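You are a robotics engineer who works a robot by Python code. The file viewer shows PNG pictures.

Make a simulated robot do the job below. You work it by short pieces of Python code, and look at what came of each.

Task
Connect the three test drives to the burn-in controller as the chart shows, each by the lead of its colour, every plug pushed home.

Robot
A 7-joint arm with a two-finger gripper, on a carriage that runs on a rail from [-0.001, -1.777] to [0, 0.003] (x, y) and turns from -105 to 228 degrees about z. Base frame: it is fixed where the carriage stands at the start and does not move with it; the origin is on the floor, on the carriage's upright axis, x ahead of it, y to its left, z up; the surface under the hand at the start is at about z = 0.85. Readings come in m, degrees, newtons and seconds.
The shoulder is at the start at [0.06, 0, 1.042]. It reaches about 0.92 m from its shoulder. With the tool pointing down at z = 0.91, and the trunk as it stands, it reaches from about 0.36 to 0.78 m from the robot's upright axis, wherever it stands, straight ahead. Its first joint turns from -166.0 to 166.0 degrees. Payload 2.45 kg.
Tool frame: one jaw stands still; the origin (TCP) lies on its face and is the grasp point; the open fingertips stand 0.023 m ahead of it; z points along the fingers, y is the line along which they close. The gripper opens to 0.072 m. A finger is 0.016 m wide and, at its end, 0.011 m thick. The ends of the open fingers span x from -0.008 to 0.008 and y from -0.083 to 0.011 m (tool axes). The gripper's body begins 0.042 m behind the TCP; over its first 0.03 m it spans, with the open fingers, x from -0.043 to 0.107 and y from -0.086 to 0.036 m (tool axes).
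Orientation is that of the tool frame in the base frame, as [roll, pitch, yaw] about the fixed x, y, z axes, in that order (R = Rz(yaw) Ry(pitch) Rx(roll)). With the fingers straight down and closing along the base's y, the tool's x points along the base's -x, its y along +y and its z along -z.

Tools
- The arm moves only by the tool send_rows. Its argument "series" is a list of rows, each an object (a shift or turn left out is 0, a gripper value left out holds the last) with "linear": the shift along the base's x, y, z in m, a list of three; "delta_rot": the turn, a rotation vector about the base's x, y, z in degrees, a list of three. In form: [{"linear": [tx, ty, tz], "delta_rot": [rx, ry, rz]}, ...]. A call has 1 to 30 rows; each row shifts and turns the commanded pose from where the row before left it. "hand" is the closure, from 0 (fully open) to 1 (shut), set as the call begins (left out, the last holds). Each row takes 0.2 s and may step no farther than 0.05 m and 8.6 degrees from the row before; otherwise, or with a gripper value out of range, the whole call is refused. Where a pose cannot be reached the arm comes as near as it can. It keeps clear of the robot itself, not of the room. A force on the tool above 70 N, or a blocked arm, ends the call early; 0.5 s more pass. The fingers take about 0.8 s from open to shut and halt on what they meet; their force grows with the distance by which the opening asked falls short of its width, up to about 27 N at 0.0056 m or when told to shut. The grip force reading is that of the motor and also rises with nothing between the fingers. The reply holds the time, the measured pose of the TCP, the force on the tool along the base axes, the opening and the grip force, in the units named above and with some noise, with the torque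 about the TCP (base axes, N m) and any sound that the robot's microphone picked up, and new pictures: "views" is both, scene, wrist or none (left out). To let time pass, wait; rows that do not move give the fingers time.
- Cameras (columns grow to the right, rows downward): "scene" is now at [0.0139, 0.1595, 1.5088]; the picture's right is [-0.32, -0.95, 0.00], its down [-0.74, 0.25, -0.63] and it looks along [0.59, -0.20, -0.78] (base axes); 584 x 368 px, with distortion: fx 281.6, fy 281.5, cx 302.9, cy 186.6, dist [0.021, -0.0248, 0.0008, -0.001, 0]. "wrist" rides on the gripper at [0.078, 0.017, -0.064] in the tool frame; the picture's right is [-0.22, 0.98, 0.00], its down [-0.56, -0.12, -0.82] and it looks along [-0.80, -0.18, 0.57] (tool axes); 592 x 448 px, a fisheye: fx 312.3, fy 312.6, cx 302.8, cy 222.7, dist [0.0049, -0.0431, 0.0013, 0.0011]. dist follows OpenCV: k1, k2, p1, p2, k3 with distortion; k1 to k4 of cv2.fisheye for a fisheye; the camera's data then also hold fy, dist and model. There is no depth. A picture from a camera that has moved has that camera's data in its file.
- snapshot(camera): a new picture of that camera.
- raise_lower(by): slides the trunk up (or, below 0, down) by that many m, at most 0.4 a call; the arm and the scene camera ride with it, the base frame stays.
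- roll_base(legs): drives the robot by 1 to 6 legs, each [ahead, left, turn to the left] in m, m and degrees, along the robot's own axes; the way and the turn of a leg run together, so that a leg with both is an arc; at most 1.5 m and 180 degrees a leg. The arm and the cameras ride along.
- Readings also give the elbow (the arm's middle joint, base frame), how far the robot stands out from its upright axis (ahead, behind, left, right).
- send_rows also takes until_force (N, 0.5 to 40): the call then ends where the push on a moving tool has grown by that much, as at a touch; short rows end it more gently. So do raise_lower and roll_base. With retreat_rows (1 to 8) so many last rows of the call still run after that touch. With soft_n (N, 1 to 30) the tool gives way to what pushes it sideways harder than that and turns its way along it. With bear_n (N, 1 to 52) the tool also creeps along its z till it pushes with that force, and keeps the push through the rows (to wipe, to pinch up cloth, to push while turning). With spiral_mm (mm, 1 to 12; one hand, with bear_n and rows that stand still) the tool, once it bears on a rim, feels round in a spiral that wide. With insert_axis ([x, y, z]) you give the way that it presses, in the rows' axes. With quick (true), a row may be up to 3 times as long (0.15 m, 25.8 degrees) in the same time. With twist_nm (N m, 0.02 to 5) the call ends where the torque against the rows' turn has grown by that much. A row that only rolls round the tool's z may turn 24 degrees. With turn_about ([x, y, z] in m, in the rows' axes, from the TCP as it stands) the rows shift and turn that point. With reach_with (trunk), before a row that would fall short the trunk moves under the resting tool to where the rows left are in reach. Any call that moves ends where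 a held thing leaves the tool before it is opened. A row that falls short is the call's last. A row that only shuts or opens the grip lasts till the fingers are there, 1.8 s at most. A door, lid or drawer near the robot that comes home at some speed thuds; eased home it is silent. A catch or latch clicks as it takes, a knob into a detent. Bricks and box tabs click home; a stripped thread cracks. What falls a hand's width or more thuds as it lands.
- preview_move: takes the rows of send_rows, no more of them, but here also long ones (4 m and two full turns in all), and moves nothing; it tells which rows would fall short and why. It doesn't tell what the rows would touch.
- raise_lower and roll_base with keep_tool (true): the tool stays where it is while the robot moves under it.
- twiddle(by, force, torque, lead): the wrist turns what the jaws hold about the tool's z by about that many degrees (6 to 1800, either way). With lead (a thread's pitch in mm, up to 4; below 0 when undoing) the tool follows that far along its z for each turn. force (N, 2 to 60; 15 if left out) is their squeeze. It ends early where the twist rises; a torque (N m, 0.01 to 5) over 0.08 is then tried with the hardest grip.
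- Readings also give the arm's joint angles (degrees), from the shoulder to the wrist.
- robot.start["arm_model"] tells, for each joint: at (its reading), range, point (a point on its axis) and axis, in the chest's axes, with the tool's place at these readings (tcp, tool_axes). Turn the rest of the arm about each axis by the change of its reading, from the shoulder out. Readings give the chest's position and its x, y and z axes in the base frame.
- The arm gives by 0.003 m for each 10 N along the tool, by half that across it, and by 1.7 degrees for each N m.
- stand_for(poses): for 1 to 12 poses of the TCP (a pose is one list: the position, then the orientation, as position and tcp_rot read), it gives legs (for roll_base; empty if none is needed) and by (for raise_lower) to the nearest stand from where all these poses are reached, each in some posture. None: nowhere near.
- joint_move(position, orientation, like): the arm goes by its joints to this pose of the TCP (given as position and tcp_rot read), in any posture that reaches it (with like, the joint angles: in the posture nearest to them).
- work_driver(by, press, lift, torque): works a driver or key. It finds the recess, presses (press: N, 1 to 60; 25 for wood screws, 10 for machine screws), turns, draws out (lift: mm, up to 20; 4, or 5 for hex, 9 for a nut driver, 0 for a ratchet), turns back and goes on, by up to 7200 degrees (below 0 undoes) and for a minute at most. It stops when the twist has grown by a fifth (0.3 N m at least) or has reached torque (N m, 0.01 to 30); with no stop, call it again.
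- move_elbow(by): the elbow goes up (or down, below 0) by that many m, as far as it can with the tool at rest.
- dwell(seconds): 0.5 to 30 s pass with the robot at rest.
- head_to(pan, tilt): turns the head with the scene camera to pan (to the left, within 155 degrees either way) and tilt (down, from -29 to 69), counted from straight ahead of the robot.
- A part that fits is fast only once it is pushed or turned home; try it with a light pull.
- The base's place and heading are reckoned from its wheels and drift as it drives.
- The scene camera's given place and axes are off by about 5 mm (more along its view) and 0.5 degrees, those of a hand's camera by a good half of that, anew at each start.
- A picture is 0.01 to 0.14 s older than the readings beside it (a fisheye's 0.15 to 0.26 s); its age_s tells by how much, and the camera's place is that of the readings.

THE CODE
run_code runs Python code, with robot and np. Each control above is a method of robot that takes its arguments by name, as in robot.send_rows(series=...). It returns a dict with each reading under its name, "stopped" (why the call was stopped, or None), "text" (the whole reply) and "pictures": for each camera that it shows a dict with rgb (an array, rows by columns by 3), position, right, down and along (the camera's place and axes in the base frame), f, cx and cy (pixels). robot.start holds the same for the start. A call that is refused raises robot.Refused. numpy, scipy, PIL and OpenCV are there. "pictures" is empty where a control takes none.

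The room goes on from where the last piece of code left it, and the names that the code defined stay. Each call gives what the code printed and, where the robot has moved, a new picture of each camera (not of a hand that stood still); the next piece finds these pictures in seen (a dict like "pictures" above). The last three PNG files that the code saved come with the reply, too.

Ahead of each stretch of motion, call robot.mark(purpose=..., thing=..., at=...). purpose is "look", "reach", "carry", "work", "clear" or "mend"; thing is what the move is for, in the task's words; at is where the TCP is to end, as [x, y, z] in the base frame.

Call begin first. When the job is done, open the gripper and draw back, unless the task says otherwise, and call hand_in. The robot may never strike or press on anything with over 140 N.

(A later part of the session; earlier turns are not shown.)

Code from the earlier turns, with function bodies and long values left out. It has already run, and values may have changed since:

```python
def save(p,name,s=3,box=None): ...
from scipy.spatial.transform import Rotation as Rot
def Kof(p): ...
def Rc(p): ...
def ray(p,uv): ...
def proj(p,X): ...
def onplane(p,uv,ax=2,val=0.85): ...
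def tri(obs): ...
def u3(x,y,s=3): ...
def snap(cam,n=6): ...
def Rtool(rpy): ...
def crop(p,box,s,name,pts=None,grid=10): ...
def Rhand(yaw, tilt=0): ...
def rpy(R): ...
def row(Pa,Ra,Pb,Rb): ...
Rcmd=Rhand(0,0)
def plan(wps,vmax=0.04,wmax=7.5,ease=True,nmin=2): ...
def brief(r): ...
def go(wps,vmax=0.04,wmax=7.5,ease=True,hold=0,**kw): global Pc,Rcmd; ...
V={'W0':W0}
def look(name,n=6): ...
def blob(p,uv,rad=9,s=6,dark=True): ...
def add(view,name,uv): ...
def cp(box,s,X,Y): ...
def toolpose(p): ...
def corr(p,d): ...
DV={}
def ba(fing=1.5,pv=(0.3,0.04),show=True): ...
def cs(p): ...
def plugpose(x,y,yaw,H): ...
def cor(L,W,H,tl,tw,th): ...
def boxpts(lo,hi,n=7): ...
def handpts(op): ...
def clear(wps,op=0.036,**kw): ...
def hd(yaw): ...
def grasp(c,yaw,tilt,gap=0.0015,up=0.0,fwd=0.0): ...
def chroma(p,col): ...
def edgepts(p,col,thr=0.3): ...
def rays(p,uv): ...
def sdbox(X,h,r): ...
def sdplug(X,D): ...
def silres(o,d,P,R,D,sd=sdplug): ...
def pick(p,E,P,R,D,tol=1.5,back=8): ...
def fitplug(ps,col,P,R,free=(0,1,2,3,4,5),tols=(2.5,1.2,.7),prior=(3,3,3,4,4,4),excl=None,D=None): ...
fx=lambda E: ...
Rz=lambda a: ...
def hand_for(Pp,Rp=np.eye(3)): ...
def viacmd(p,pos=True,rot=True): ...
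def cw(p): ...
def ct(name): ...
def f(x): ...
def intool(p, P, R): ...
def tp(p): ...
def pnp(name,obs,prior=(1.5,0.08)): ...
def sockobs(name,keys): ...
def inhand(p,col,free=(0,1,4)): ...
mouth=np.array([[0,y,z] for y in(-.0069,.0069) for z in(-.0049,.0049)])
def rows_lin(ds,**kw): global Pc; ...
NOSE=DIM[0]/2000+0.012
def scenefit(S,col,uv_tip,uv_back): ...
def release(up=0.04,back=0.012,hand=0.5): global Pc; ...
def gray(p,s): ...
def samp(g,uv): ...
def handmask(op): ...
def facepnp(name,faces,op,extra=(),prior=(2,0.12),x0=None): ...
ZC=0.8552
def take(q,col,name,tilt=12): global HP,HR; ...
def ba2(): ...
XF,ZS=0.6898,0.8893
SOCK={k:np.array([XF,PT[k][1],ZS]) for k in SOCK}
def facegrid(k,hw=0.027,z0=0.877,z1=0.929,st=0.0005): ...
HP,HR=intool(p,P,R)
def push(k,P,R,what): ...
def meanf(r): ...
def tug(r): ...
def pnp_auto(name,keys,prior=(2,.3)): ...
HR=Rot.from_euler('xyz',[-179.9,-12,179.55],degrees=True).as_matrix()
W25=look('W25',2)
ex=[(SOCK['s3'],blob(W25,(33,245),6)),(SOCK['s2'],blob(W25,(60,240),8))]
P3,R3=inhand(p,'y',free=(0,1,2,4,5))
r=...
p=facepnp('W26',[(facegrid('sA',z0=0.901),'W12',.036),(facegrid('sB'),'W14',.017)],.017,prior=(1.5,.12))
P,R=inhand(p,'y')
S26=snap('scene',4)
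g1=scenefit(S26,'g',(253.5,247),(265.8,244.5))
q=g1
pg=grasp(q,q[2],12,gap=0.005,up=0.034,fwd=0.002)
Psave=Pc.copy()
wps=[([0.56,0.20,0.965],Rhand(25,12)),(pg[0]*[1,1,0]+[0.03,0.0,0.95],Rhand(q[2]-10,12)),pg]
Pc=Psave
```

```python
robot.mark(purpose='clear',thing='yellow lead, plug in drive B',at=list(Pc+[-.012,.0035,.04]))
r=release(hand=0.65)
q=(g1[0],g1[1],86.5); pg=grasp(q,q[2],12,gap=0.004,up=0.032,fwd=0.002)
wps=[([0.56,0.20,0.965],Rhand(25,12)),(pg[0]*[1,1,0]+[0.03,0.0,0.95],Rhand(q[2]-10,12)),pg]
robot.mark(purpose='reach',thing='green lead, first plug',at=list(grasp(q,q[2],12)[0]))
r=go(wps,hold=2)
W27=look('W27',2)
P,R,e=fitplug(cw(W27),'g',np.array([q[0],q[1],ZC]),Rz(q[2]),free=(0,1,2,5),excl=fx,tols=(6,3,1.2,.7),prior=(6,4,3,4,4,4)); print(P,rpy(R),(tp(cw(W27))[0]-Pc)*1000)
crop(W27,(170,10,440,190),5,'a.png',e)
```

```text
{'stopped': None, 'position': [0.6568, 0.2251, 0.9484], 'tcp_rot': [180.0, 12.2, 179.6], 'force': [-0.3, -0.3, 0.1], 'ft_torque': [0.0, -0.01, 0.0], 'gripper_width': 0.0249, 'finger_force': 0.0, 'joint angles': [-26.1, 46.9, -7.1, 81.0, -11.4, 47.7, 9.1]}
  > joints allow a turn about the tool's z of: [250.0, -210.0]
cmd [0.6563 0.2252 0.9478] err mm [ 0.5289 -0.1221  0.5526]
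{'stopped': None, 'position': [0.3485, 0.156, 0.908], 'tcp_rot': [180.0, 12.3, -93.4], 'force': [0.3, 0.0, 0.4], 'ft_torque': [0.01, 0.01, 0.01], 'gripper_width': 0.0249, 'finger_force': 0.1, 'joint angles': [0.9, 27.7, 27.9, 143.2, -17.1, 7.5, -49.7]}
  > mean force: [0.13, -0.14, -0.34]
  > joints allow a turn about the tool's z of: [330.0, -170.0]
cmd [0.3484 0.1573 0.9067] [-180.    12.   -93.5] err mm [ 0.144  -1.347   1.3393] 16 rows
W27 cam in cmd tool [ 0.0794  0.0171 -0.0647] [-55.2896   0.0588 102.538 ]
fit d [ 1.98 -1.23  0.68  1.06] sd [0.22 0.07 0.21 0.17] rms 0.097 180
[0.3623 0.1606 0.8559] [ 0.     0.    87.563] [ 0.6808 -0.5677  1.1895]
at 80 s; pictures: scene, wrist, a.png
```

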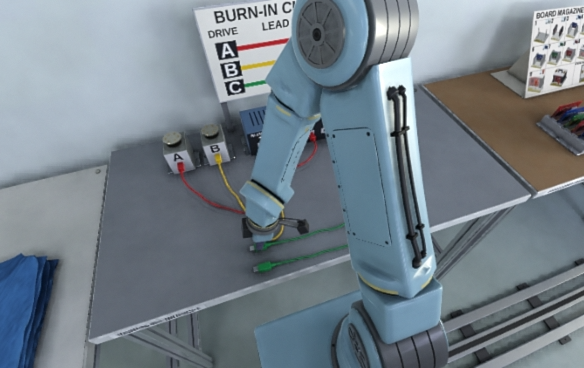

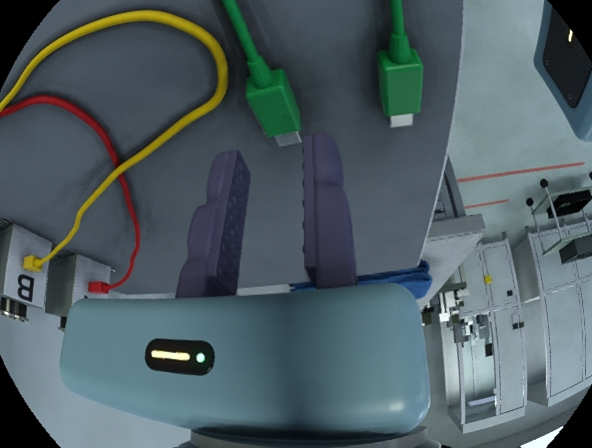

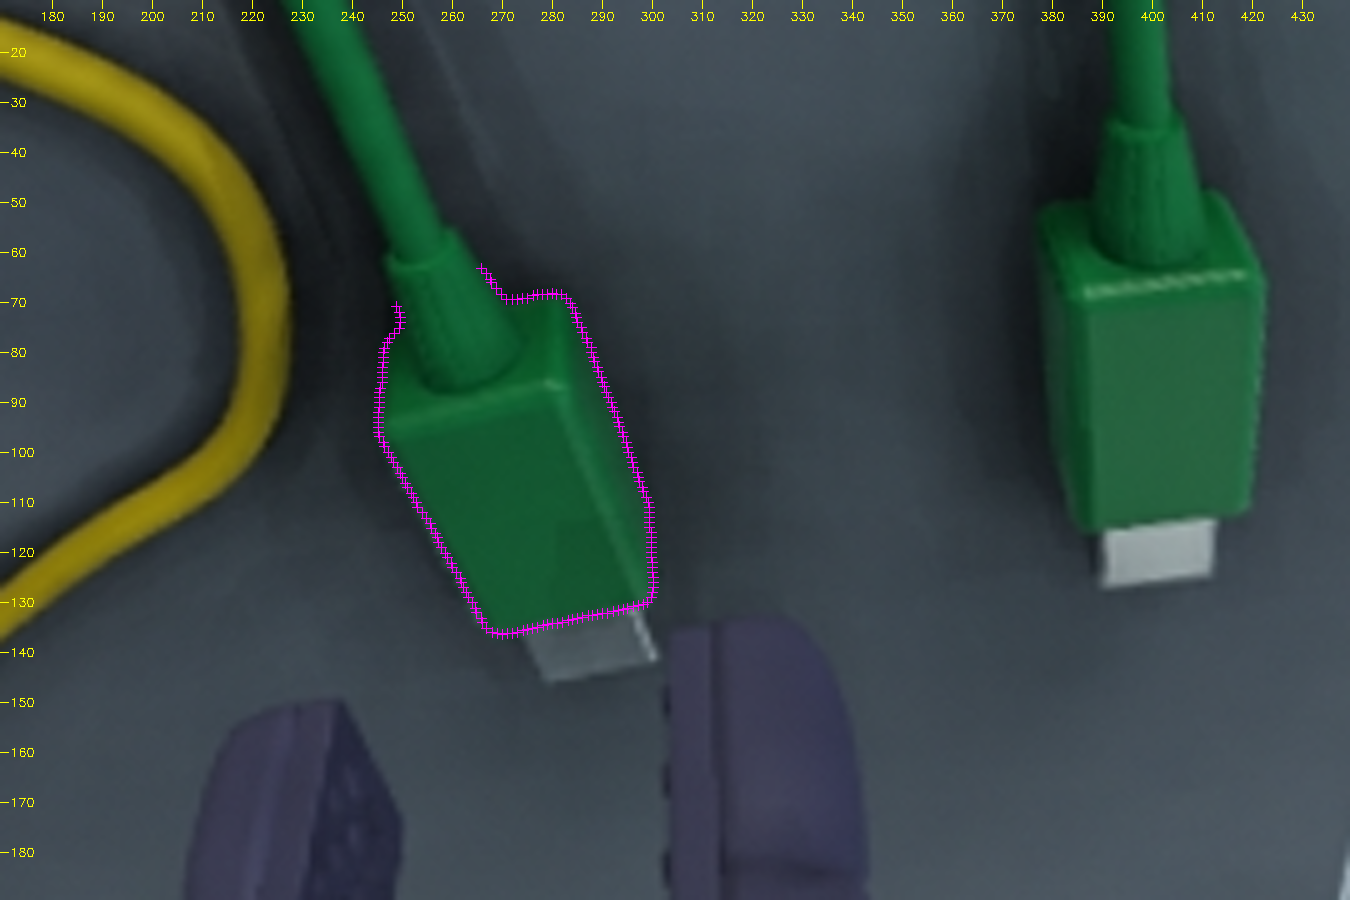

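```python
off=tp(cw(W27))[0]-Pc
q=(P[0]-off[0],P[1]-off[1],rpy(R)[2]); print(q)
Y=np.array([onplane(cw(W27),uv,2,P[2]-0.0045) for uv in [(222.5,70),(221,90),(215,102),(200,112),(185,122),(170,133)]])-off*[1,1,0]
g=grasp(q,q[2],12,gap=0.0015,fwd=0.002)
print(((Y-g[0])@g[1])*1000)
```

```text
(np.float64(0.3616333488520354), np.float64(0.16116018782471317), np.float64(87.56296149711764))
[[ 25.5745 -25.7677  18.3621]
 [ 15.1113 -31.3555  20.5862]
 [  9.1698 -37.3463  21.8491]
 [  5.8073 -47.3837  22.5638]
 [  2.3687 -58.2916  23.2947]
 [ -1.8771 -70.7165  24.1972]]
at 80 s; pictures: none, as the robot has not moved
```

```python
def take(q,col,name,tilt=12,fwd=-0.001):
    global HP,HR
    g=grasp(q,q[2],tilt,gap=0.0015,fwd=fwd); g0=grasp(q,q[2],tilt,gap=0.003,up=0.012,fwd=fwd)
    r=go([g0,g],vmax=0.012,until_force=6)
    if r['stopped']: return
    r=robot.send_rows(series=[{'linear':[0,0,0]}],hand=1.0); brief(r)
    p=cw(look(name,2))
    TP,TRr=tp(p); P0=TP+TRr@Rcmd.T@(np.array([q[0],q[1],ZC])+hd(q[2]+90)*.0015-Pc); R0=TRr@Rcmd.T@Rz(q[2])
    P,R,e=fitplug(p,col,P0,R0,free=(0,1,2,5),excl=fx,tols=(3,1.5,.7),prior=(3,1.5,1,2,2,1))
    HP,HR=intool(p,P,R); print('in hand',HP,rpy(HR)); crop(V[name],(200,80,340,220),7,'a.png',e)
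take(q,'g','W28',fwd=0.003)
# drive C's socket from the close pictures
for v,uv,rd in (('W17',(24,195),13),('W18',(16,252),13)):
    b=blob(V[v],uv,rd); print(v,b,onplane(cw(V[v]),b,0,XF),onplane(cw(viacmd(V[v],1,1)),b,0,XF))
```

```text
{'stopped': None, 'position': [0.3525, 0.16, 0.8745], 'tcp_rot': [179.9, 12.2, -92.5], 'force': [0.6, 0.1, -0.1], 'ft_torque': [0.03, 0.01, -0.03], 'gripper_width': 0.0249, 'finger_force': 0.0, 'joint angles': [-4.9, 33.0, 21.3, 142.8, -17.5, 1.1, -48.2]}
  > joints allow a turn about the tool's z of: [330.0, -190.0]
cmd [0.3516 0.1605 0.8747] [-180.      12.     -92.437] err mm [ 0.905  -0.4712 -0.1607] 5 rows
{'stopped': None, 'position': [0.3524, 0.1599, 0.8746], 'tcp_rot': [179.9, 12.2, -92.5], 'force': [-0.5, 0.4, 0.0], 'ft_torque': [0.0, 0.01, 0.03], 'gripper_width': 0.016, 'finger_force': 26.4, 'joint angles': [-4.9, 33.0, 21.3, 142.8, -17.5, 1.1, -48.1]}
  > mean force: [0.05, 0.03, -0.07]
  > joints allow a turn about the tool's z of: [330.0, -190.0]
W28 cam in cmd tool [ 0.0793  0.0182 -0.0653] [-55.2583   0.0695 102.6711]
fit d [-0.76 -0.02  0.37  0.43] sd [0.23 0.1  0.18 0.26] rms 0.093 136
in hand [ 0.0036 -0.0085  0.0187] [-179.9083  -11.9997  179.5591]
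W17 [ 23.7117 195.4807] [ 0.6898 -0.2987  0.8884] [ 0.6898 -0.2998  0.8889]
W18 [ 15.0302 251.7598] [ 0.6898 -0.2972  0.8898] [ 0.6898 -0.2978  0.8901]
at 82 s; pictures: scene, wrist, a.png
```

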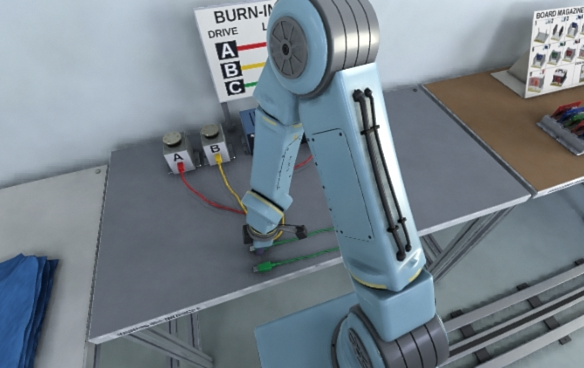

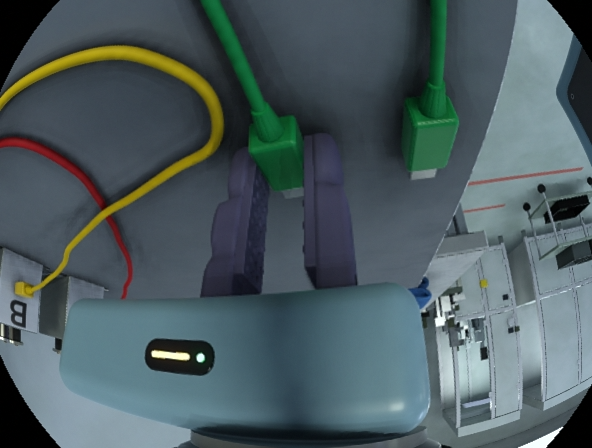

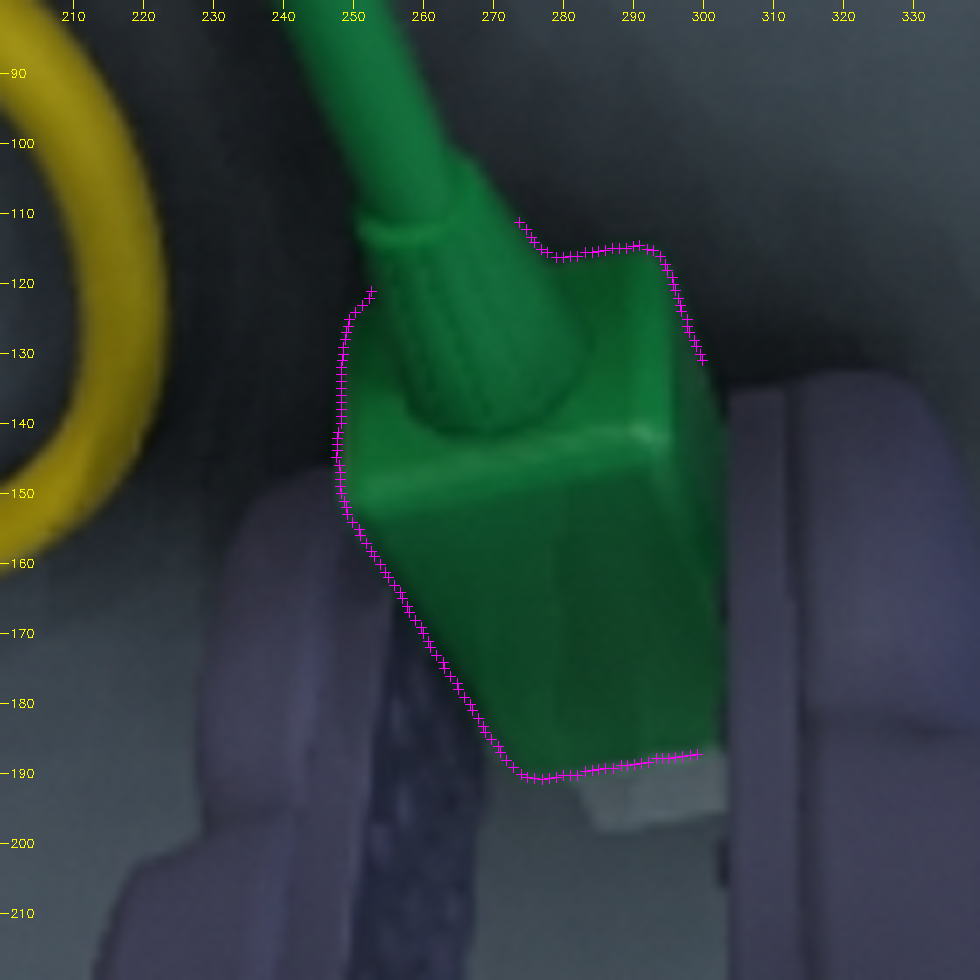

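```python
pre=hand_for(SOCK['sC']+[-NOSE-0.007,0,0])
def wp(x,y,z,yaw): return hand_for([x,y,z],Rz(yaw))
wps=[wp(0.368,0.160,0.895,85),wp(0.462,0.128,0.935,64),wp(0.565,0.047,0.945,40),wp(0.612,-0.08,0.945,14),wp(0.612,-0.22,0.925,-4),(pre[0]+[-.03,0.002,.005],Rhand(-2,12)),pre]
clear(wps,op=0.017,vmax=0.032)
robot.mark(purpose='carry',thing='green lead, plug to drive C',at=list(hand_for(SOCK['sC']+[-NOSE,0,0])[0]))
r=go(wps,vmax=0.032,hold=2)
W29=look('W29',2); print({k:proj(cw(W29),SOCK[k]) for k in SOCK})
save(W29,'a.png',2)
```

```text
[('B', 250), ('B', 245), ('B', 224), ('B', 200), ('ctl', 172), ('ctl', 147), ('ctl', 126), ('ctl', 108), ('ctl', 95), ('ctl', 86), ('ctl', 80), ('ctl', 72), ('ctl', 64), ('ctl', 62), ('ctl', 63), ('ctl', 66), ('ctl', 67), ('ctl', 66), ('ctl', 64), ('C', 64), ('C', 50), ('C', 31), ('C', 24)] every row is in reach
{'stopped': None, 'position': [0.6538, -0.2901, 0.9094], 'tcp_rot': [-180.0, 12.3, 179.6], 'force': [-0.4, 0.7, -0.4], 'ft_torque': [0.0, 0.0, -0.02], 'gripper_width': 0.016, 'finger_force': 27.2, 'joint angles': [30.6, 53.5, 5.6, 74.4, -10.9, 48.1, -41.1]}
  > mean force: [0.7, -0.07, -0.12]
  > joints allow a turn about the tool's z of: [270.0, -160.0]
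cmd [ 0.6553 -0.2904  0.9084] [-180.       12.      179.5687] err mm [-1.5399  0.2805  1.0079] 25 rows
W29 cam in cmd tool [ 0.0795  0.0163 -0.0643] [-55.2849   0.1079 102.4771]
{'s1': array([672.0765, 159.3423]), 's2': array([661.6513, 158.8345]), 's3': array([645.2941, 158.6521]), 's4': array([618.5214, 159.3242]), 's5': array([573.6629, 161.9859]), 'sA': array([691.2901, 161.9257]), 'sB': array([686.1419, 160.9021]), 'sC': array([305.4918, 193.8692])}
at 88 s; pictures: scene, wrist, a.png
```

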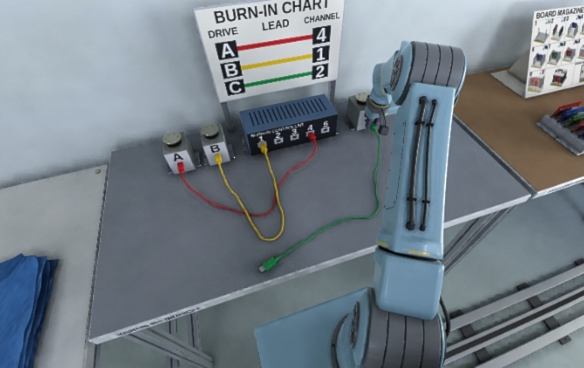

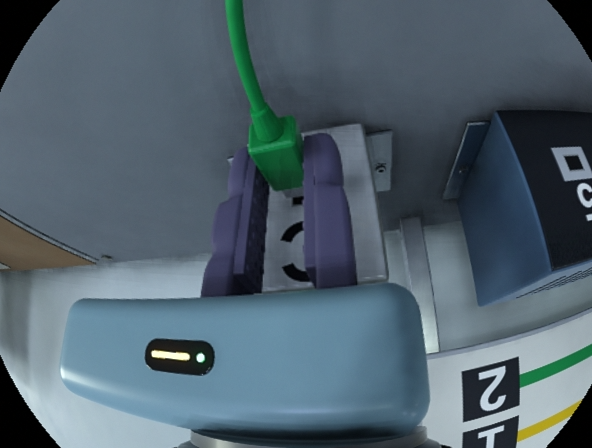

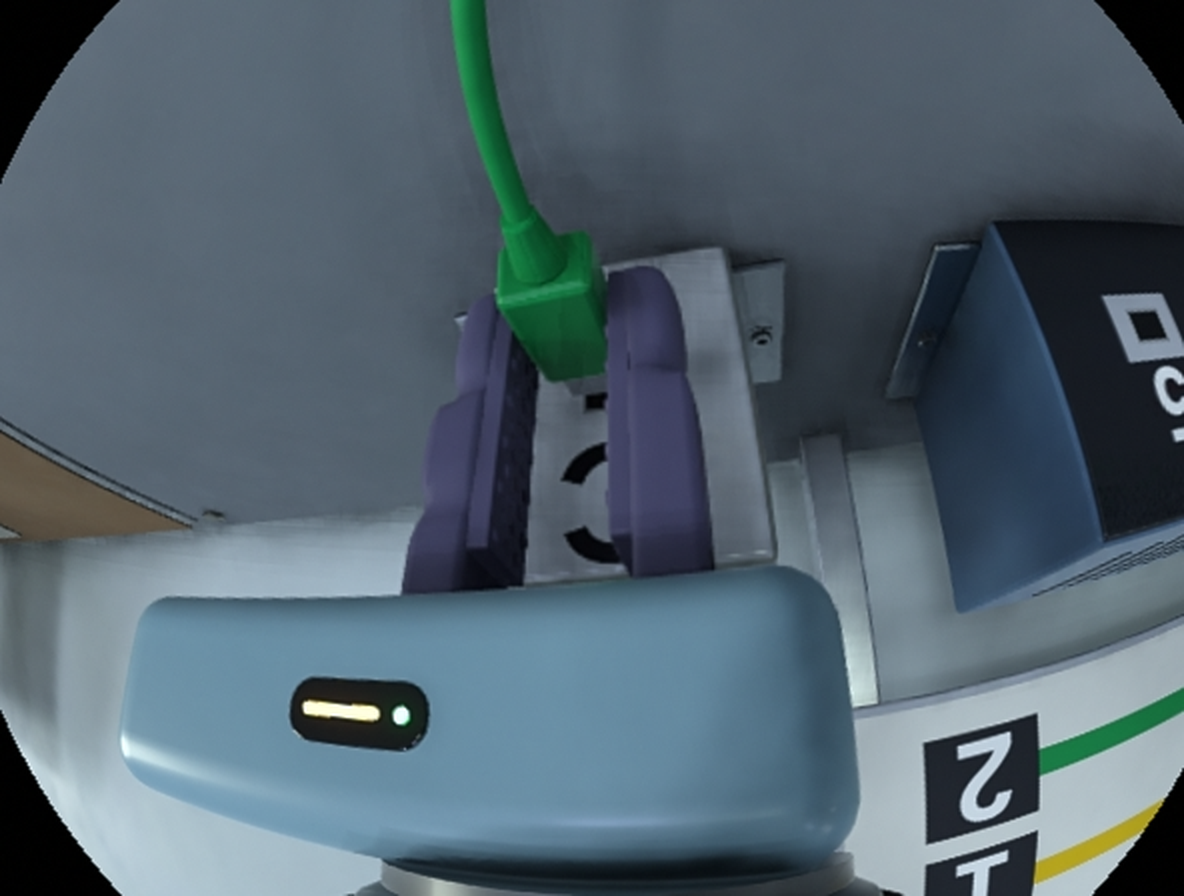

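```python
def shifted(src,name,d):
    q=dict(V[src]); q['position']=q['position']+d; V[name]=q; DV[name]=DV[src]
shifted('W25','W25s',SOCK['sC']-SOCK['sB'])
G=facegrid('sC',hw=0.036,z0=0.846,z1=0.933); G=G[~((np.abs(G[:,1]-SOCK['sC'][1])<0.02)&(G[:,2]>0.899))]; G=G[~((np.abs(G[:,1]-SOCK['sC'][1])<0.02)&(G[:,2]<0.8915))]
ex=[(SOCK['s5'],blob(W29,(573.5,162),12))]; print(ex)
p=facepnp('W29',[(G,'W25s',.017)],.017,extra=ex,prior=(1.5,.12))
P,R=inhand(p,'g'); print('socket',SOCK['sC'],'true-cmd',(tp(p)[0]-Pc)*1000)
P3,R3=inhand(p,'g',free=(0,1,2,4,5))
crop(W29,(230,105,400,300),7,'a.png',proj(p,SOCK['sC']+mouth))
```

```text
[(array([ 0.6898, -0.1462,  0.8893]), array([573.337 , 162.3037]))]
facepnp [-0.06  0.11 -1.22 -0.05 -0.13 -0.1 ] sd [0.16 0.28 0.24 0.1  0.07 0.05] cost 391.7 [4868]
fit d [ 0.05 -0.22  0.47] sd [0.08 0.04 0.3 ] rms 0.137 139
plug [ 0.6541 -0.3007  0.8908] [-0.2185  0.0952 -0.0526] tip [ 0.6813 -0.3007  0.8908]
socket [ 0.6898 -0.2989  0.8893] true-cmd [-1.7014 -1.5204  1.4921]
fit d [ 0.74 -0.51 -0.57 -0.24 -0.11] sd [0.35 0.14 0.28 0.51 0.29] rms 0.127 141
plug [ 0.6548 -0.301   0.8903] [-0.2176 -0.6147 -0.1605] tip [ 0.682  -0.3011  0.8906]
at 88 s; pictures: a.png
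```

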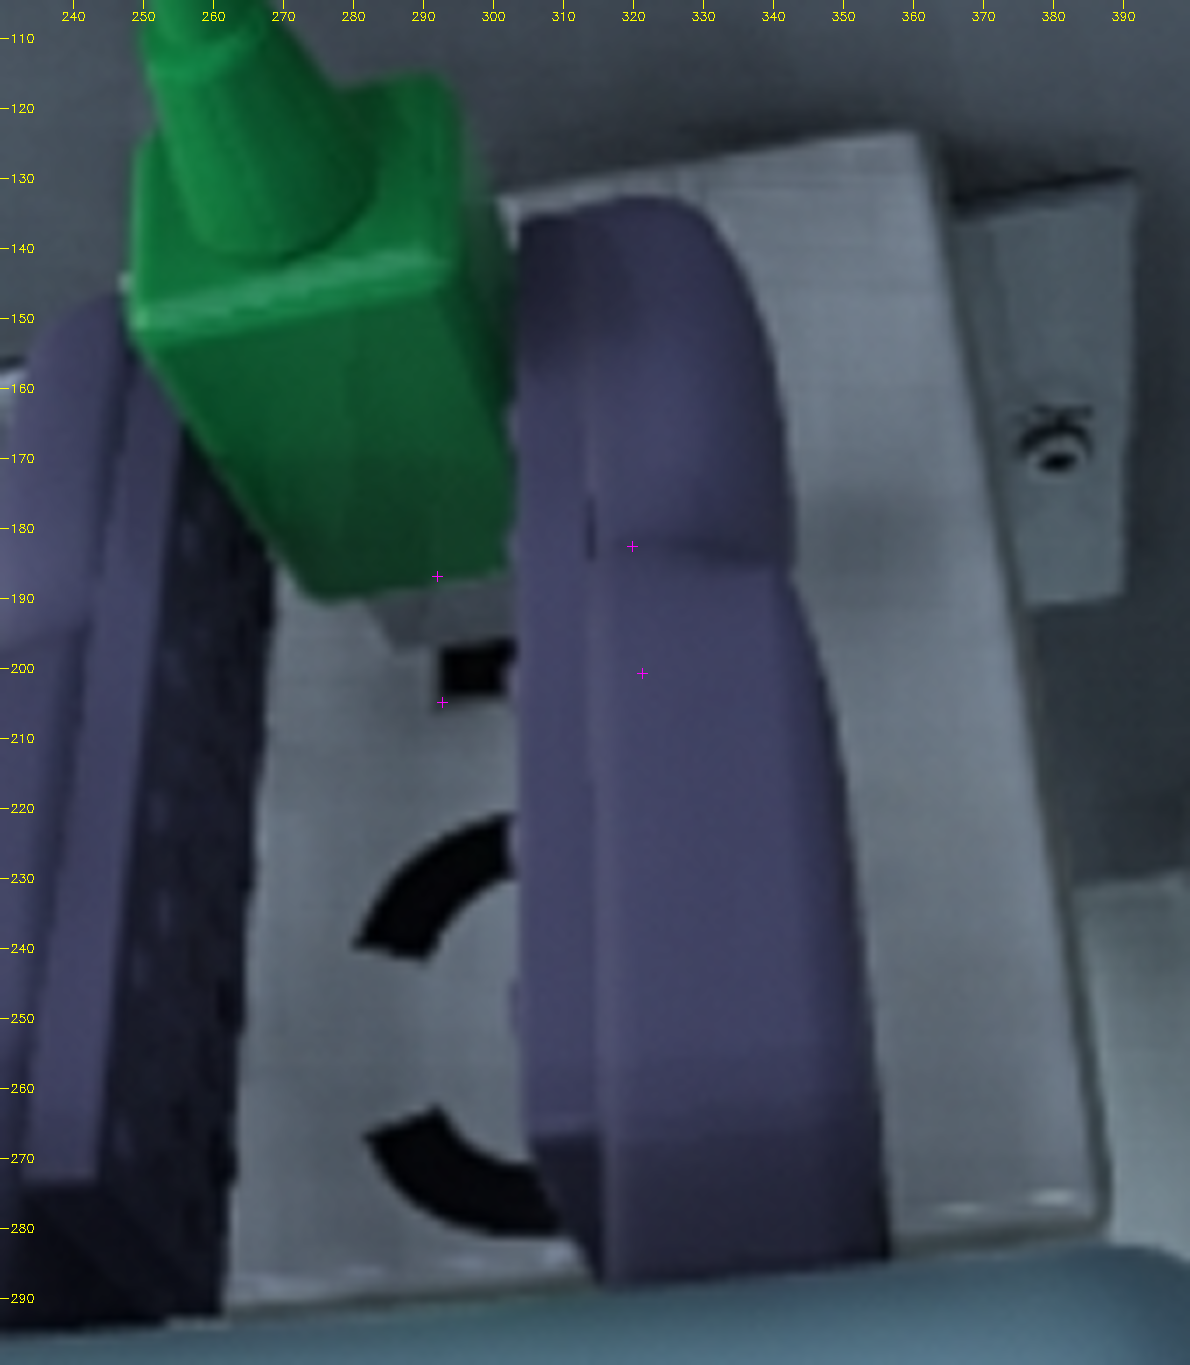

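```python
r=push('sC',(P+P3)/2+[0,0.0005,-0.0003],Rot.from_matrix([R,R3]).mean().as_matrix(),'green lead, plug into drive C')
if 'snap' in r['text'] and not r['stopped']: r=tug(r)
W30=look('W30',2)
shifted('W26','W26s',SOCK['sC']-SOCK['sB'])
p=facepnp('W30',[(G,'W26s',.017)],.017,prior=(1.5,.12))
P,R=inhand(p,'g'); print('plug - socket',(P-SOCK['sC'])*1000)
S30=snap('scene',4); crop(S30,(235,205,345,290),13,'a.png')
```

```text
{'stopped': None, 'position': [0.6764, -0.2892, 0.9077], 'tcp_rot': [179.8, 11.6, 179.4], 'force': [-16.5, 2.7, 0.8], 'ft_torque': [0.05, 0.2, -0.04], 'gripper_width': 0.016, 'finger_force': 26.9, 'joint angles': [29.0, 56.6, 4.9, 67.7, -12.4, 53.1, -41.2]}
  > joints allow a turn about the tool's z of: [260.0, -150.0]
  > heard: snap
cmd [ 0.6808 -0.2889  0.9075] err mm [-4.3975 -0.3279  0.1761]
{'stopped': None, 'position': [0.6763, -0.2892, 0.9075], 'tcp_rot': [180.0, 12.1, 179.5], 'force': [2.1, -1.2, -0.2], 'ft_torque': [0.0, -0.03, 0.02], 'gripper_width': 0.016, 'finger_force': 27.3, 'joint angles': [29.2, 56.1, 5.0, 68.7, -12.0, 51.8, -41.1]}
  > mean force: [2.51, -1.29, -0.82]
  > joints allow a turn about the tool's z of: [260.0, -150.0]
cmd [ 0.6736 -0.2889  0.9075] err mm [ 2.7025 -0.3279 -0.0239]
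W30 cam in cmd tool [ 0.0769  0.0158 -0.0633] [-55.1772   0.0439 102.494 ]
facepnp [ 0.28 -0.67 -1.21 -0.29 -0.21  0.23] sd [0.17 0.23 0.23 0.1  0.07 0.05] cost 469.5 [5095]
fit d [ 0.15 -0.22  0.38] sd [0.07 0.04 0.29] rms 0.137 135
plug [ 0.6751 -0.2995  0.8889] [-0.0367 -0.1608 -0.2952] tip [ 0.7023 -0.2996  0.889 ]
plug - socket [-14.7046  -0.5578  -0.3645]
at 92 s; pictures: scene, wrist, a.png
```

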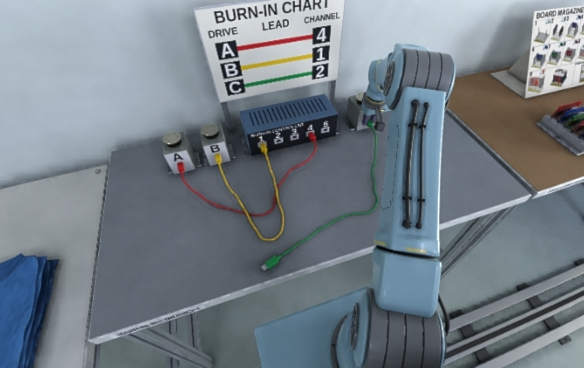

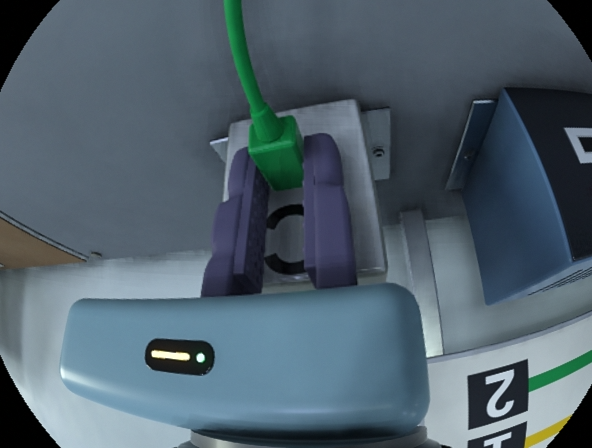

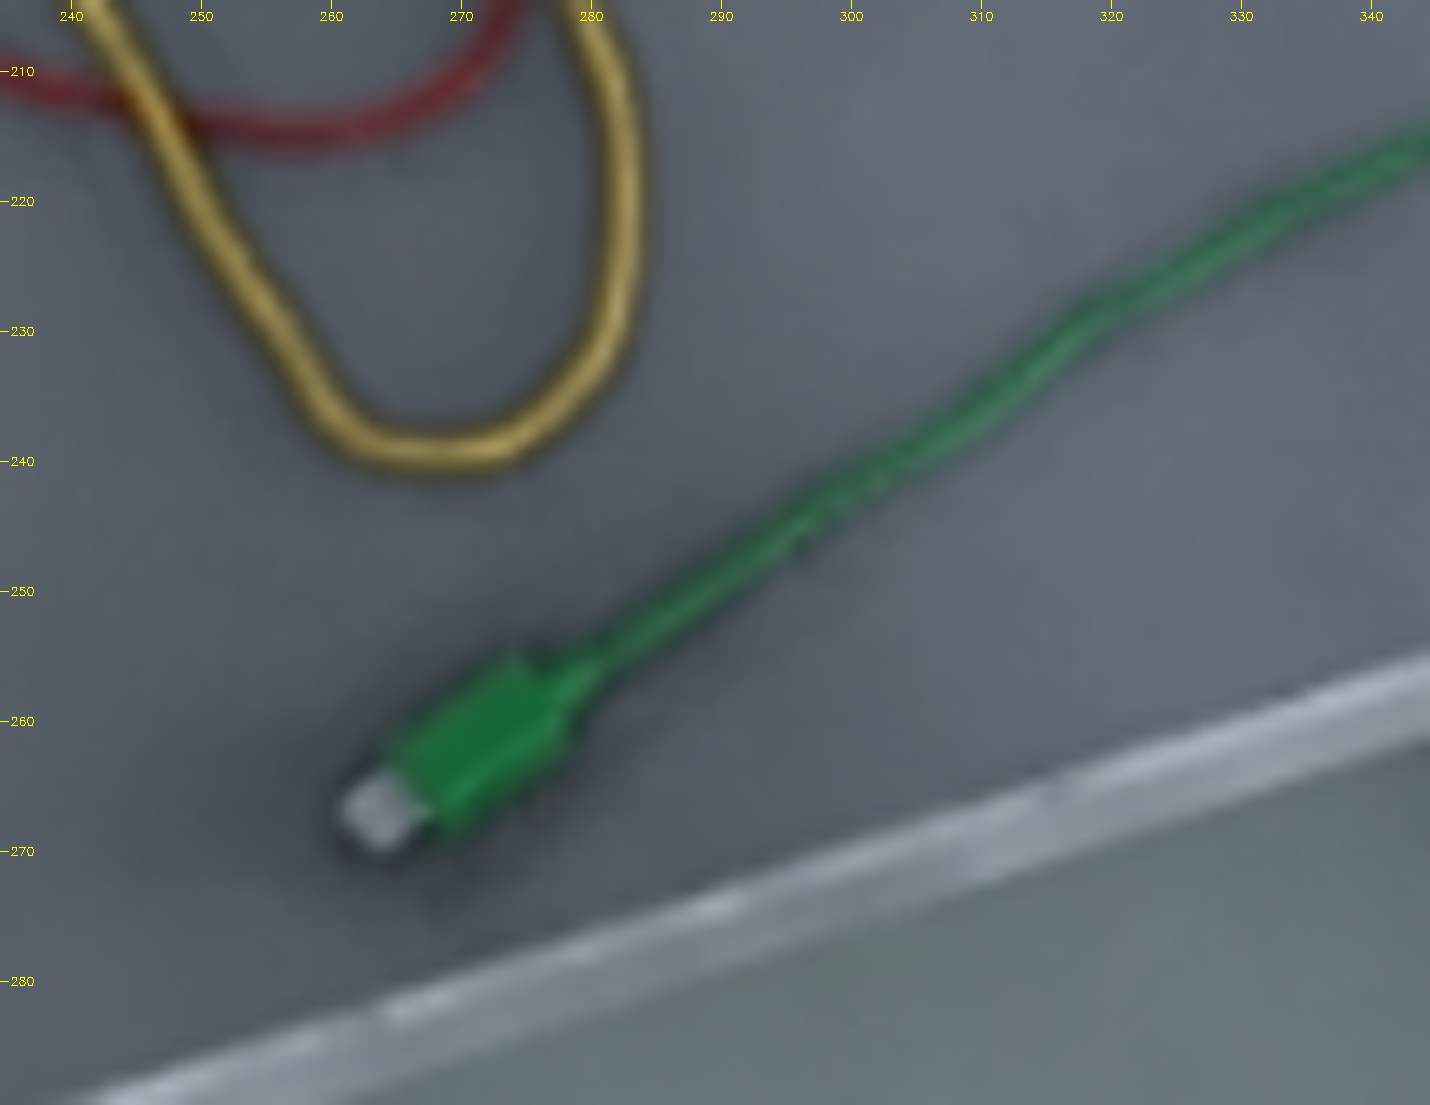

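```python
q=scenefit(S30,'g',(266.7,265.7),(276.5,257.8))
g=grasp(q,q[2],12); pg=grasp(q,q[2],12,gap=0.006,up=0.032)
print(robot.preview_move(series=[row(Pc,Rcmd,np.array([.5,-.05,1.0]),Rhand(50,12)),row(np.array([.5,-.05,1.0]),Rhand(50,12),*g)])['text'])
for by in (0.10,0.13,0.16):
    a=(np.array([.5,-.05,1.02]),Rhand(50,12)); b=(pg[0]+[0,0,by],pg[1]); c=(g[0]+[0,0,by],g[1])
    print(by,robot.preview_move(series=[row(Pc,Rcmd,*a),row(*a,*b),row(*b,*c)])['text'])
print(robot.stand_for(poses=[[float(v) for v in np.r_[x[0],rpy(x[1])]] for x in (g,pg,hand_for(SOCK['s2']-[0.015,0,0]))])['text'])
```

```text
fit d [-0.64  0.27 -3.07] sd [0.14 0.09 0.51] rms 0.486 37
scene [0.3107 0.1414 0.8552] 109.99200887506527 first [0.3107 0.1421 0.8552] 113.06182078464722
would fall short: row 2 (row 2: joint 4 at its end (1 is at the shoulder); short by 0.05 m and 10.0 degrees; the last pose is in reach with the trunk moved by -0.1 m; with reach_with the robot looks for a place from which the rows are in reach)
0.1 every row is in reach
0.13 every row is in reach
0.16 every row is in reach
legs: [[0.0, -0.0754, 0.0]]
by: 0.0
at 92 s; pictures: scene, wrist
```

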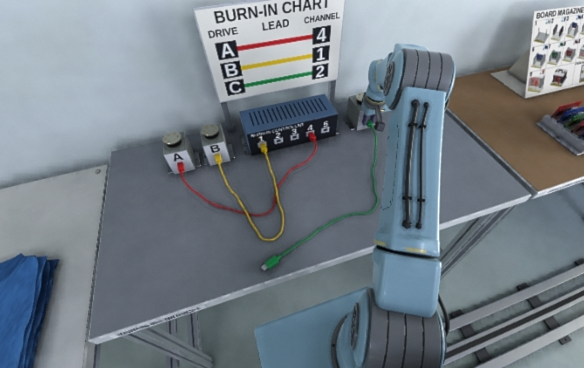

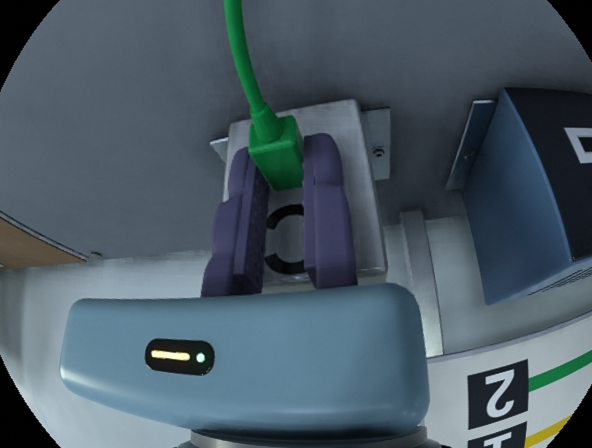

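```python
robot.mark(purpose='clear',thing='green lead, plug in drive C',at=list(Pc+[-.012,.0035,.04]))
r=release(hand=0.55)
q=(q[0]+0.001,q[1]+0.002,110.5); pg=grasp(q,q[2],12,gap=0.006,up=0.033)
wps=[([0.56,-0.19,1.0],Rhand(20,12)),([0.39,0.06,1.035],Rhand(85,12)),(pg[0]+[0,0,0.13],pg[1])]
clear(wps)
robot.mark(purpose='reach',thing='green lead, second plug',at=list(grasp(q,q[2],12)[0]))
r=go(wps)
r=robot.raise_lower(by=-0.13); Pc=Pc+[0,0,-0.13]; print(r['text'],Pc)
W31=look('W31',2)
P,R,e=fitplug(cw(W31),'g',np.array([q[0],q[1],ZC]),Rz(q[2]),free=(0,1,2,5),excl=fx,tols=(6,3,1.2,.7),prior=(6,4,3,4,4,4)); print(P,rpy(R),(tp(cw(W31))[0]-Pc)*1000)
crop(W31,(170,10,440,190),5,'a.png',e)
```

```text
{'stopped': None, 'position': [0.6608, -0.2867, 0.9472], 'tcp_rot': [180.0, 12.1, 179.5], 'force': [0.0, 0.8, 0.1], 'ft_torque': [0.03, 0.01, 0.0], 'gripper_width': 0.0322, 'finger_force': 0.1, 'joint angles': [29.6, 51.0, 5.1, 72.0, -12.4, 53.9, -41.8]}
  > joints allow a turn about the tool's z of: [270.0, -150.0]
cmd [ 0.6616 -0.2854  0.9475] err mm [-0.7975 -1.3279 -0.3239]
[('C', 27), ('C', 47), ('C', 73), ('C', 99), ('ctl', 120), ('ctl', 134), ('ctl', 151), ('ctl', 165), ('ctl', 180), ('ctl', 194), ('ctl', 209), ('ctl', 224), ('ctl', 242), ('ctl', 257), ('ctl', 273), ('ctl', 293), ('ctl', 310), ('ctl', 319)] every row is in reach
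{'stopped': None, 'position': [0.3004, 0.1331, 1.0388], 'tcp_rot': [179.7, 11.8, -69.4], 'force': [-0.2, -0.2, 0.3], 'ft_torque': [0.01, 0.01, 0.02], 'gripper_width': 0.0322, 'finger_force': 0.0, 'joint angles': [32.7, 1.5, 54.9, 141.4, 5.4, 45.3, -113.8]}
  > joints allow a turn about the tool's z of: [280.0, -130.0]
cmd [0.2995 0.1345 1.0377] [180.   12.  -69.5] err mm [ 0.8677 -1.3655  1.1393] 18 rows
clock: 99.5
position: [0.3001, 0.133, 0.9096]
tcp_rot: [179.7, 11.9, -69.5]
force: [-0.2, -0.2, 1.0]
ft_torque: [0.0, 0.02, -0.01]
gripper_width: 0.0322
finger_force: 0.1
joint angles: [28.7, 1.2, 50.5, 141.4, 5.7, 45.7, -114.4]
elbow: [0.1037, 0.0107, 1.3182]
trunk travel left (down, up): [-0.396, 0.194]
robot x, y, heading: [-0.0024, -0.0003, 0.2]
stands out: [0.387, 0.228, 0.225, 1.987]
chest position: [0.0012, 0.0, 0.9131]
chest axes: [[1.0, 0.0, -0.0001], [0.0, 1.0, 0.0], [0.0001, 0.0, 1.0]]
head pan, tilt: [-18.7, 51.2] [0.2995 0.1345 0.9077]
W31 cam in cmd tool [ 0.0791  0.0172 -0.0665] [-54.9129   0.3313 102.5142]
fit d [ 0.4   0.82  0.29 -0.01] sd [0.23 0.07 0.22 0.17] rms 0.093 179
[0.3108 0.1435 0.8555] [  0.       0.     110.4909] [ 0.5558 -0.7636  2.4993]
at 99 s; pictures: scene, wrist, a.png
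```

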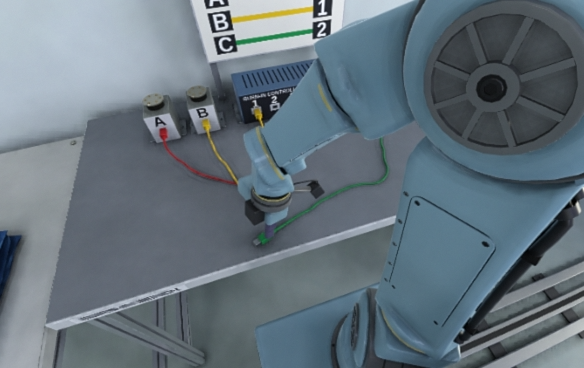

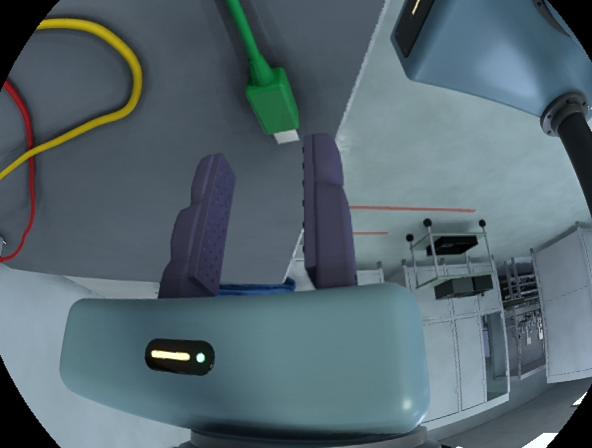

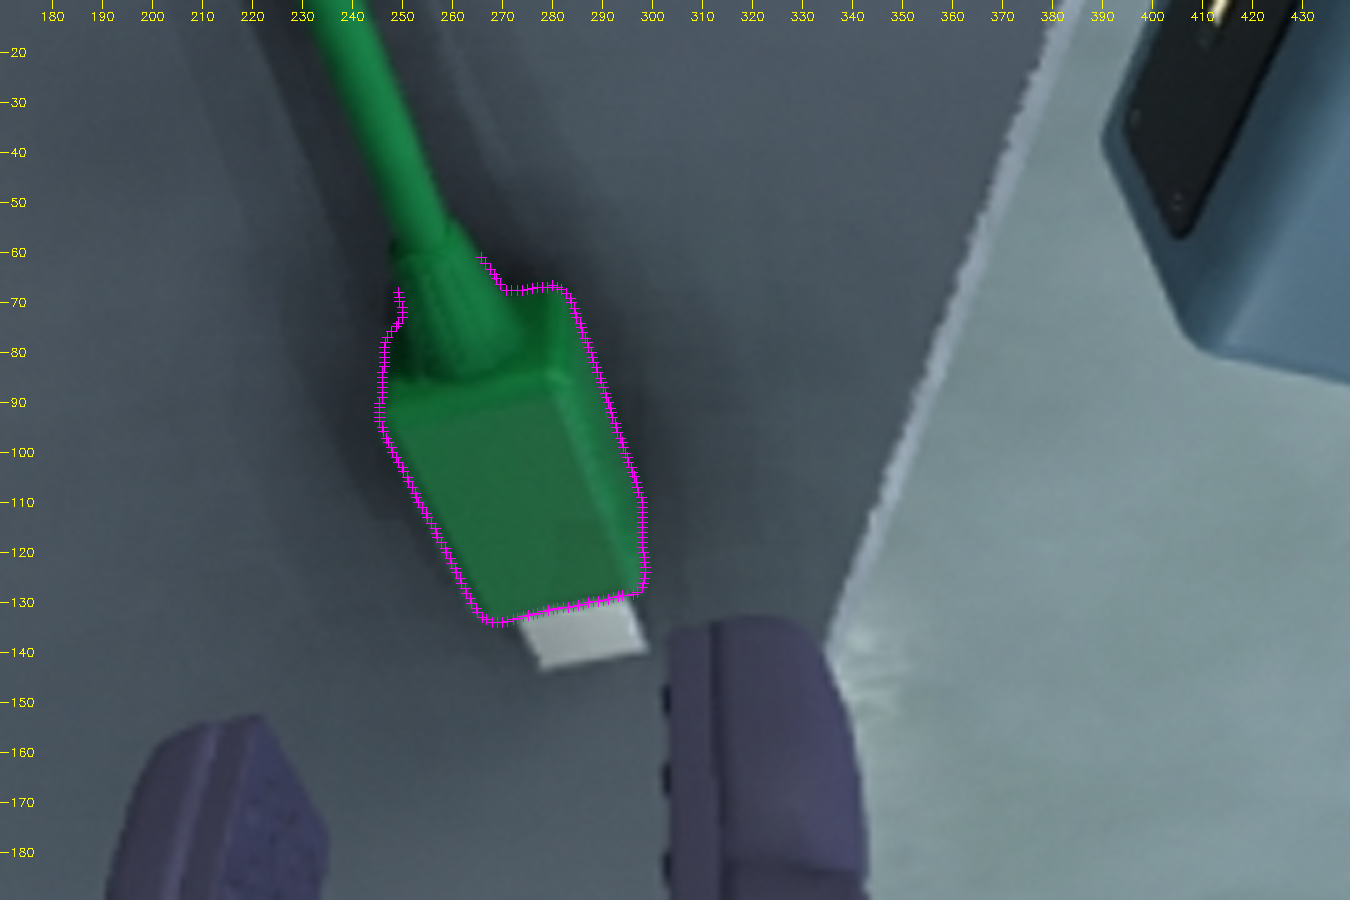

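```python
Pc=Pc+[0,0,0.0014]
off=tp(cw(W31))[0]-Pc
q=(P[0]-off[0],P[1]-off[1],rpy(R)[2]); print(q)
take(q,'g','W32',fwd=0.0)
pre=hand_for(SOCK['s2']+[-NOSE-0.007,0,0])
wps=[wp(0.318,0.143,0.895,106),wp(0.42,0.115,0.938,75),wp(0.545,0.045,0.938,32),wp(0.598,0.016,0.908,8),(pre[0]+[-.022,0,.003],Rhand(1,12)),pre]
clear(wps,op=0.017,vmax=0.03)
```

```text
(np.float64(0.3102075976990863), np.float64(0.14425152184702458), np.float64(110.49086206204785))
{'stopped': None, 'position': [0.302, 0.1366, 0.8758], 'tcp_rot': [179.7, 11.9, -69.4], 'force': [-1.1, -0.5, 0.8], 'ft_torque': [-0.01, 0.03, 0.0], 'gripper_width': 0.0316, 'finger_force': 0.1, 'joint angles': [27.9, 9.4, 53.7, 143.8, -0.2, 35.0, -101.7]}
  > joints allow a turn about the tool's z of: [290.0, -140.0]
cmd [0.3023 0.1369 0.8747] [180.      12.     -69.5091] err mm [-0.2809 -0.2961  1.1393] 5 rows
{'stopped': None, 'position': [0.302, 0.1366, 0.8759], 'tcp_rot': [179.7, 11.9, -69.4], 'force': [-0.5, -0.9, -0.3], 'ft_torque': [0.0, 0.0, -0.02], 'gripper_width': 0.0161, 'finger_force': 27.0, 'joint angles': [27.9, 9.4, 53.8, 143.8, -0.2, 35.0, -101.7]}
  > mean force: [-0.02, -0.29, 0.0]
  > joints allow a turn about the tool's z of: [290.0, -140.0]
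W32 cam in cmd tool [ 0.0782  0.0171 -0.0643] [-54.9399   0.404  102.4902]
fit d [-1.73 -0.04  0.9  -0.2 ] sd [0.25 0.1  0.19 0.26] rms 0.082 128
in hand [ 0.0015 -0.0085  0.0186] [ 179.9574  -11.9999 -179.7951]
[('ctl', 287), ('ctl', 285), ('ctl', 272), ('ctl', 255), ('ctl', 237), ('ctl', 213), ('ctl', 190), ('ctl', 169), ('ctl', 150), ('ctl', 133), ('ctl', 119), ('ctl', 107), ('ctl', 98), ('ctl', 88), ('ctl', 77), ('ctl', 61), ('ctl', 40), ('ctl', 22), ('ctl', 15)] every row is in reach
at 102 s; pictures: scene, wrist, a.png
```

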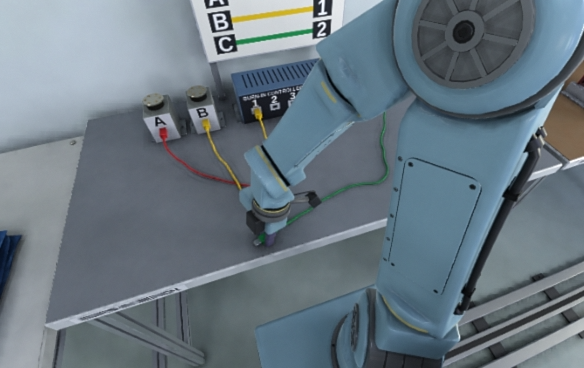

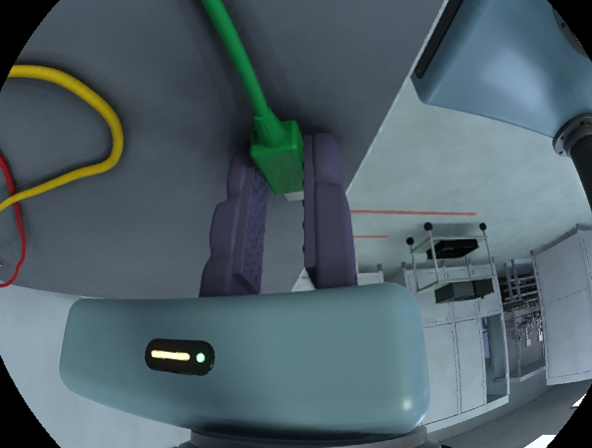

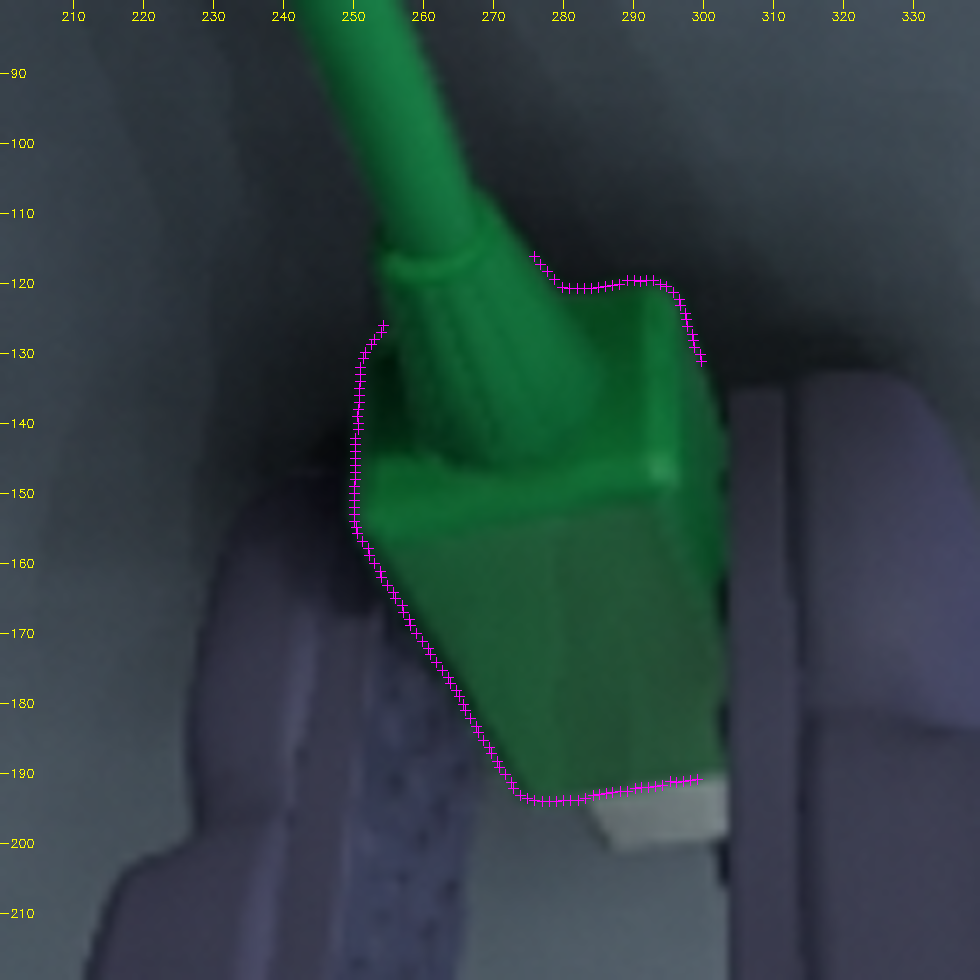

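```python
HR=Rot.from_euler('xyz',[-179.9,-12,179.7],degrees=True).as_matrix()
pre=hand_for(SOCK['s2']+[-NOSE-0.007,0,0]); wps[-1]=pre; wps[-2]=(pre[0]+[-.022,0,.003],Rhand(1,12))
robot.mark(purpose='carry',thing='green lead, plug to channel 2',at=list(hand_for(SOCK['s2']+[-NOSE,0,0])[0]))
r=go(wps,vmax=0.03,hold=2)
W33=look('W33',2); print({k:proj(cw(W33),SOCK[k]) for k in SOCK})
save(W33,'a.png',2)
```

```text
{'stopped': None, 'position': [0.6535, 0.0242, 0.908], 'tcp_rot': [-180.0, 12.0, 179.8], 'force': [0.0, -0.3, -0.1], 'ft_torque': [-0.02, -0.01, 0.02], 'gripper_width': 0.0161, 'finger_force': 26.5, 'joint angles': [7.6, 35.4, 15.7, 87.7, -28.2, 54.4, -1.3]}
  > mean force: [0.33, -0.46, -0.16]
  > joints allow a turn about the tool's z of: [290.0, -190.0]
cmd [0.6533 0.025  0.9079] [-179.9615   12.0003  179.7146] err mm [ 0.2093 -0.7924  0.1479] 21 rows
W33 cam in cmd tool [ 0.0787  0.0152 -0.0644] [-55.0229  -0.001  102.5669]
{'s1': array([421.5273, 181.2747]), 's2': array([308.7887, 196.656 ]), 's3': array([207.5471, 212.3926]), 's4': array([132.3213, 225.3688]), 's5': array([ 81.0935, 234.9965]), 'sA': array([659.6821, 161.0606]), 'sB': array([612.0454, 162.4785]), 'sC': array([  9.2192, 250.0898])}
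at 106 s; pictures: scene, wrist, a.png
```

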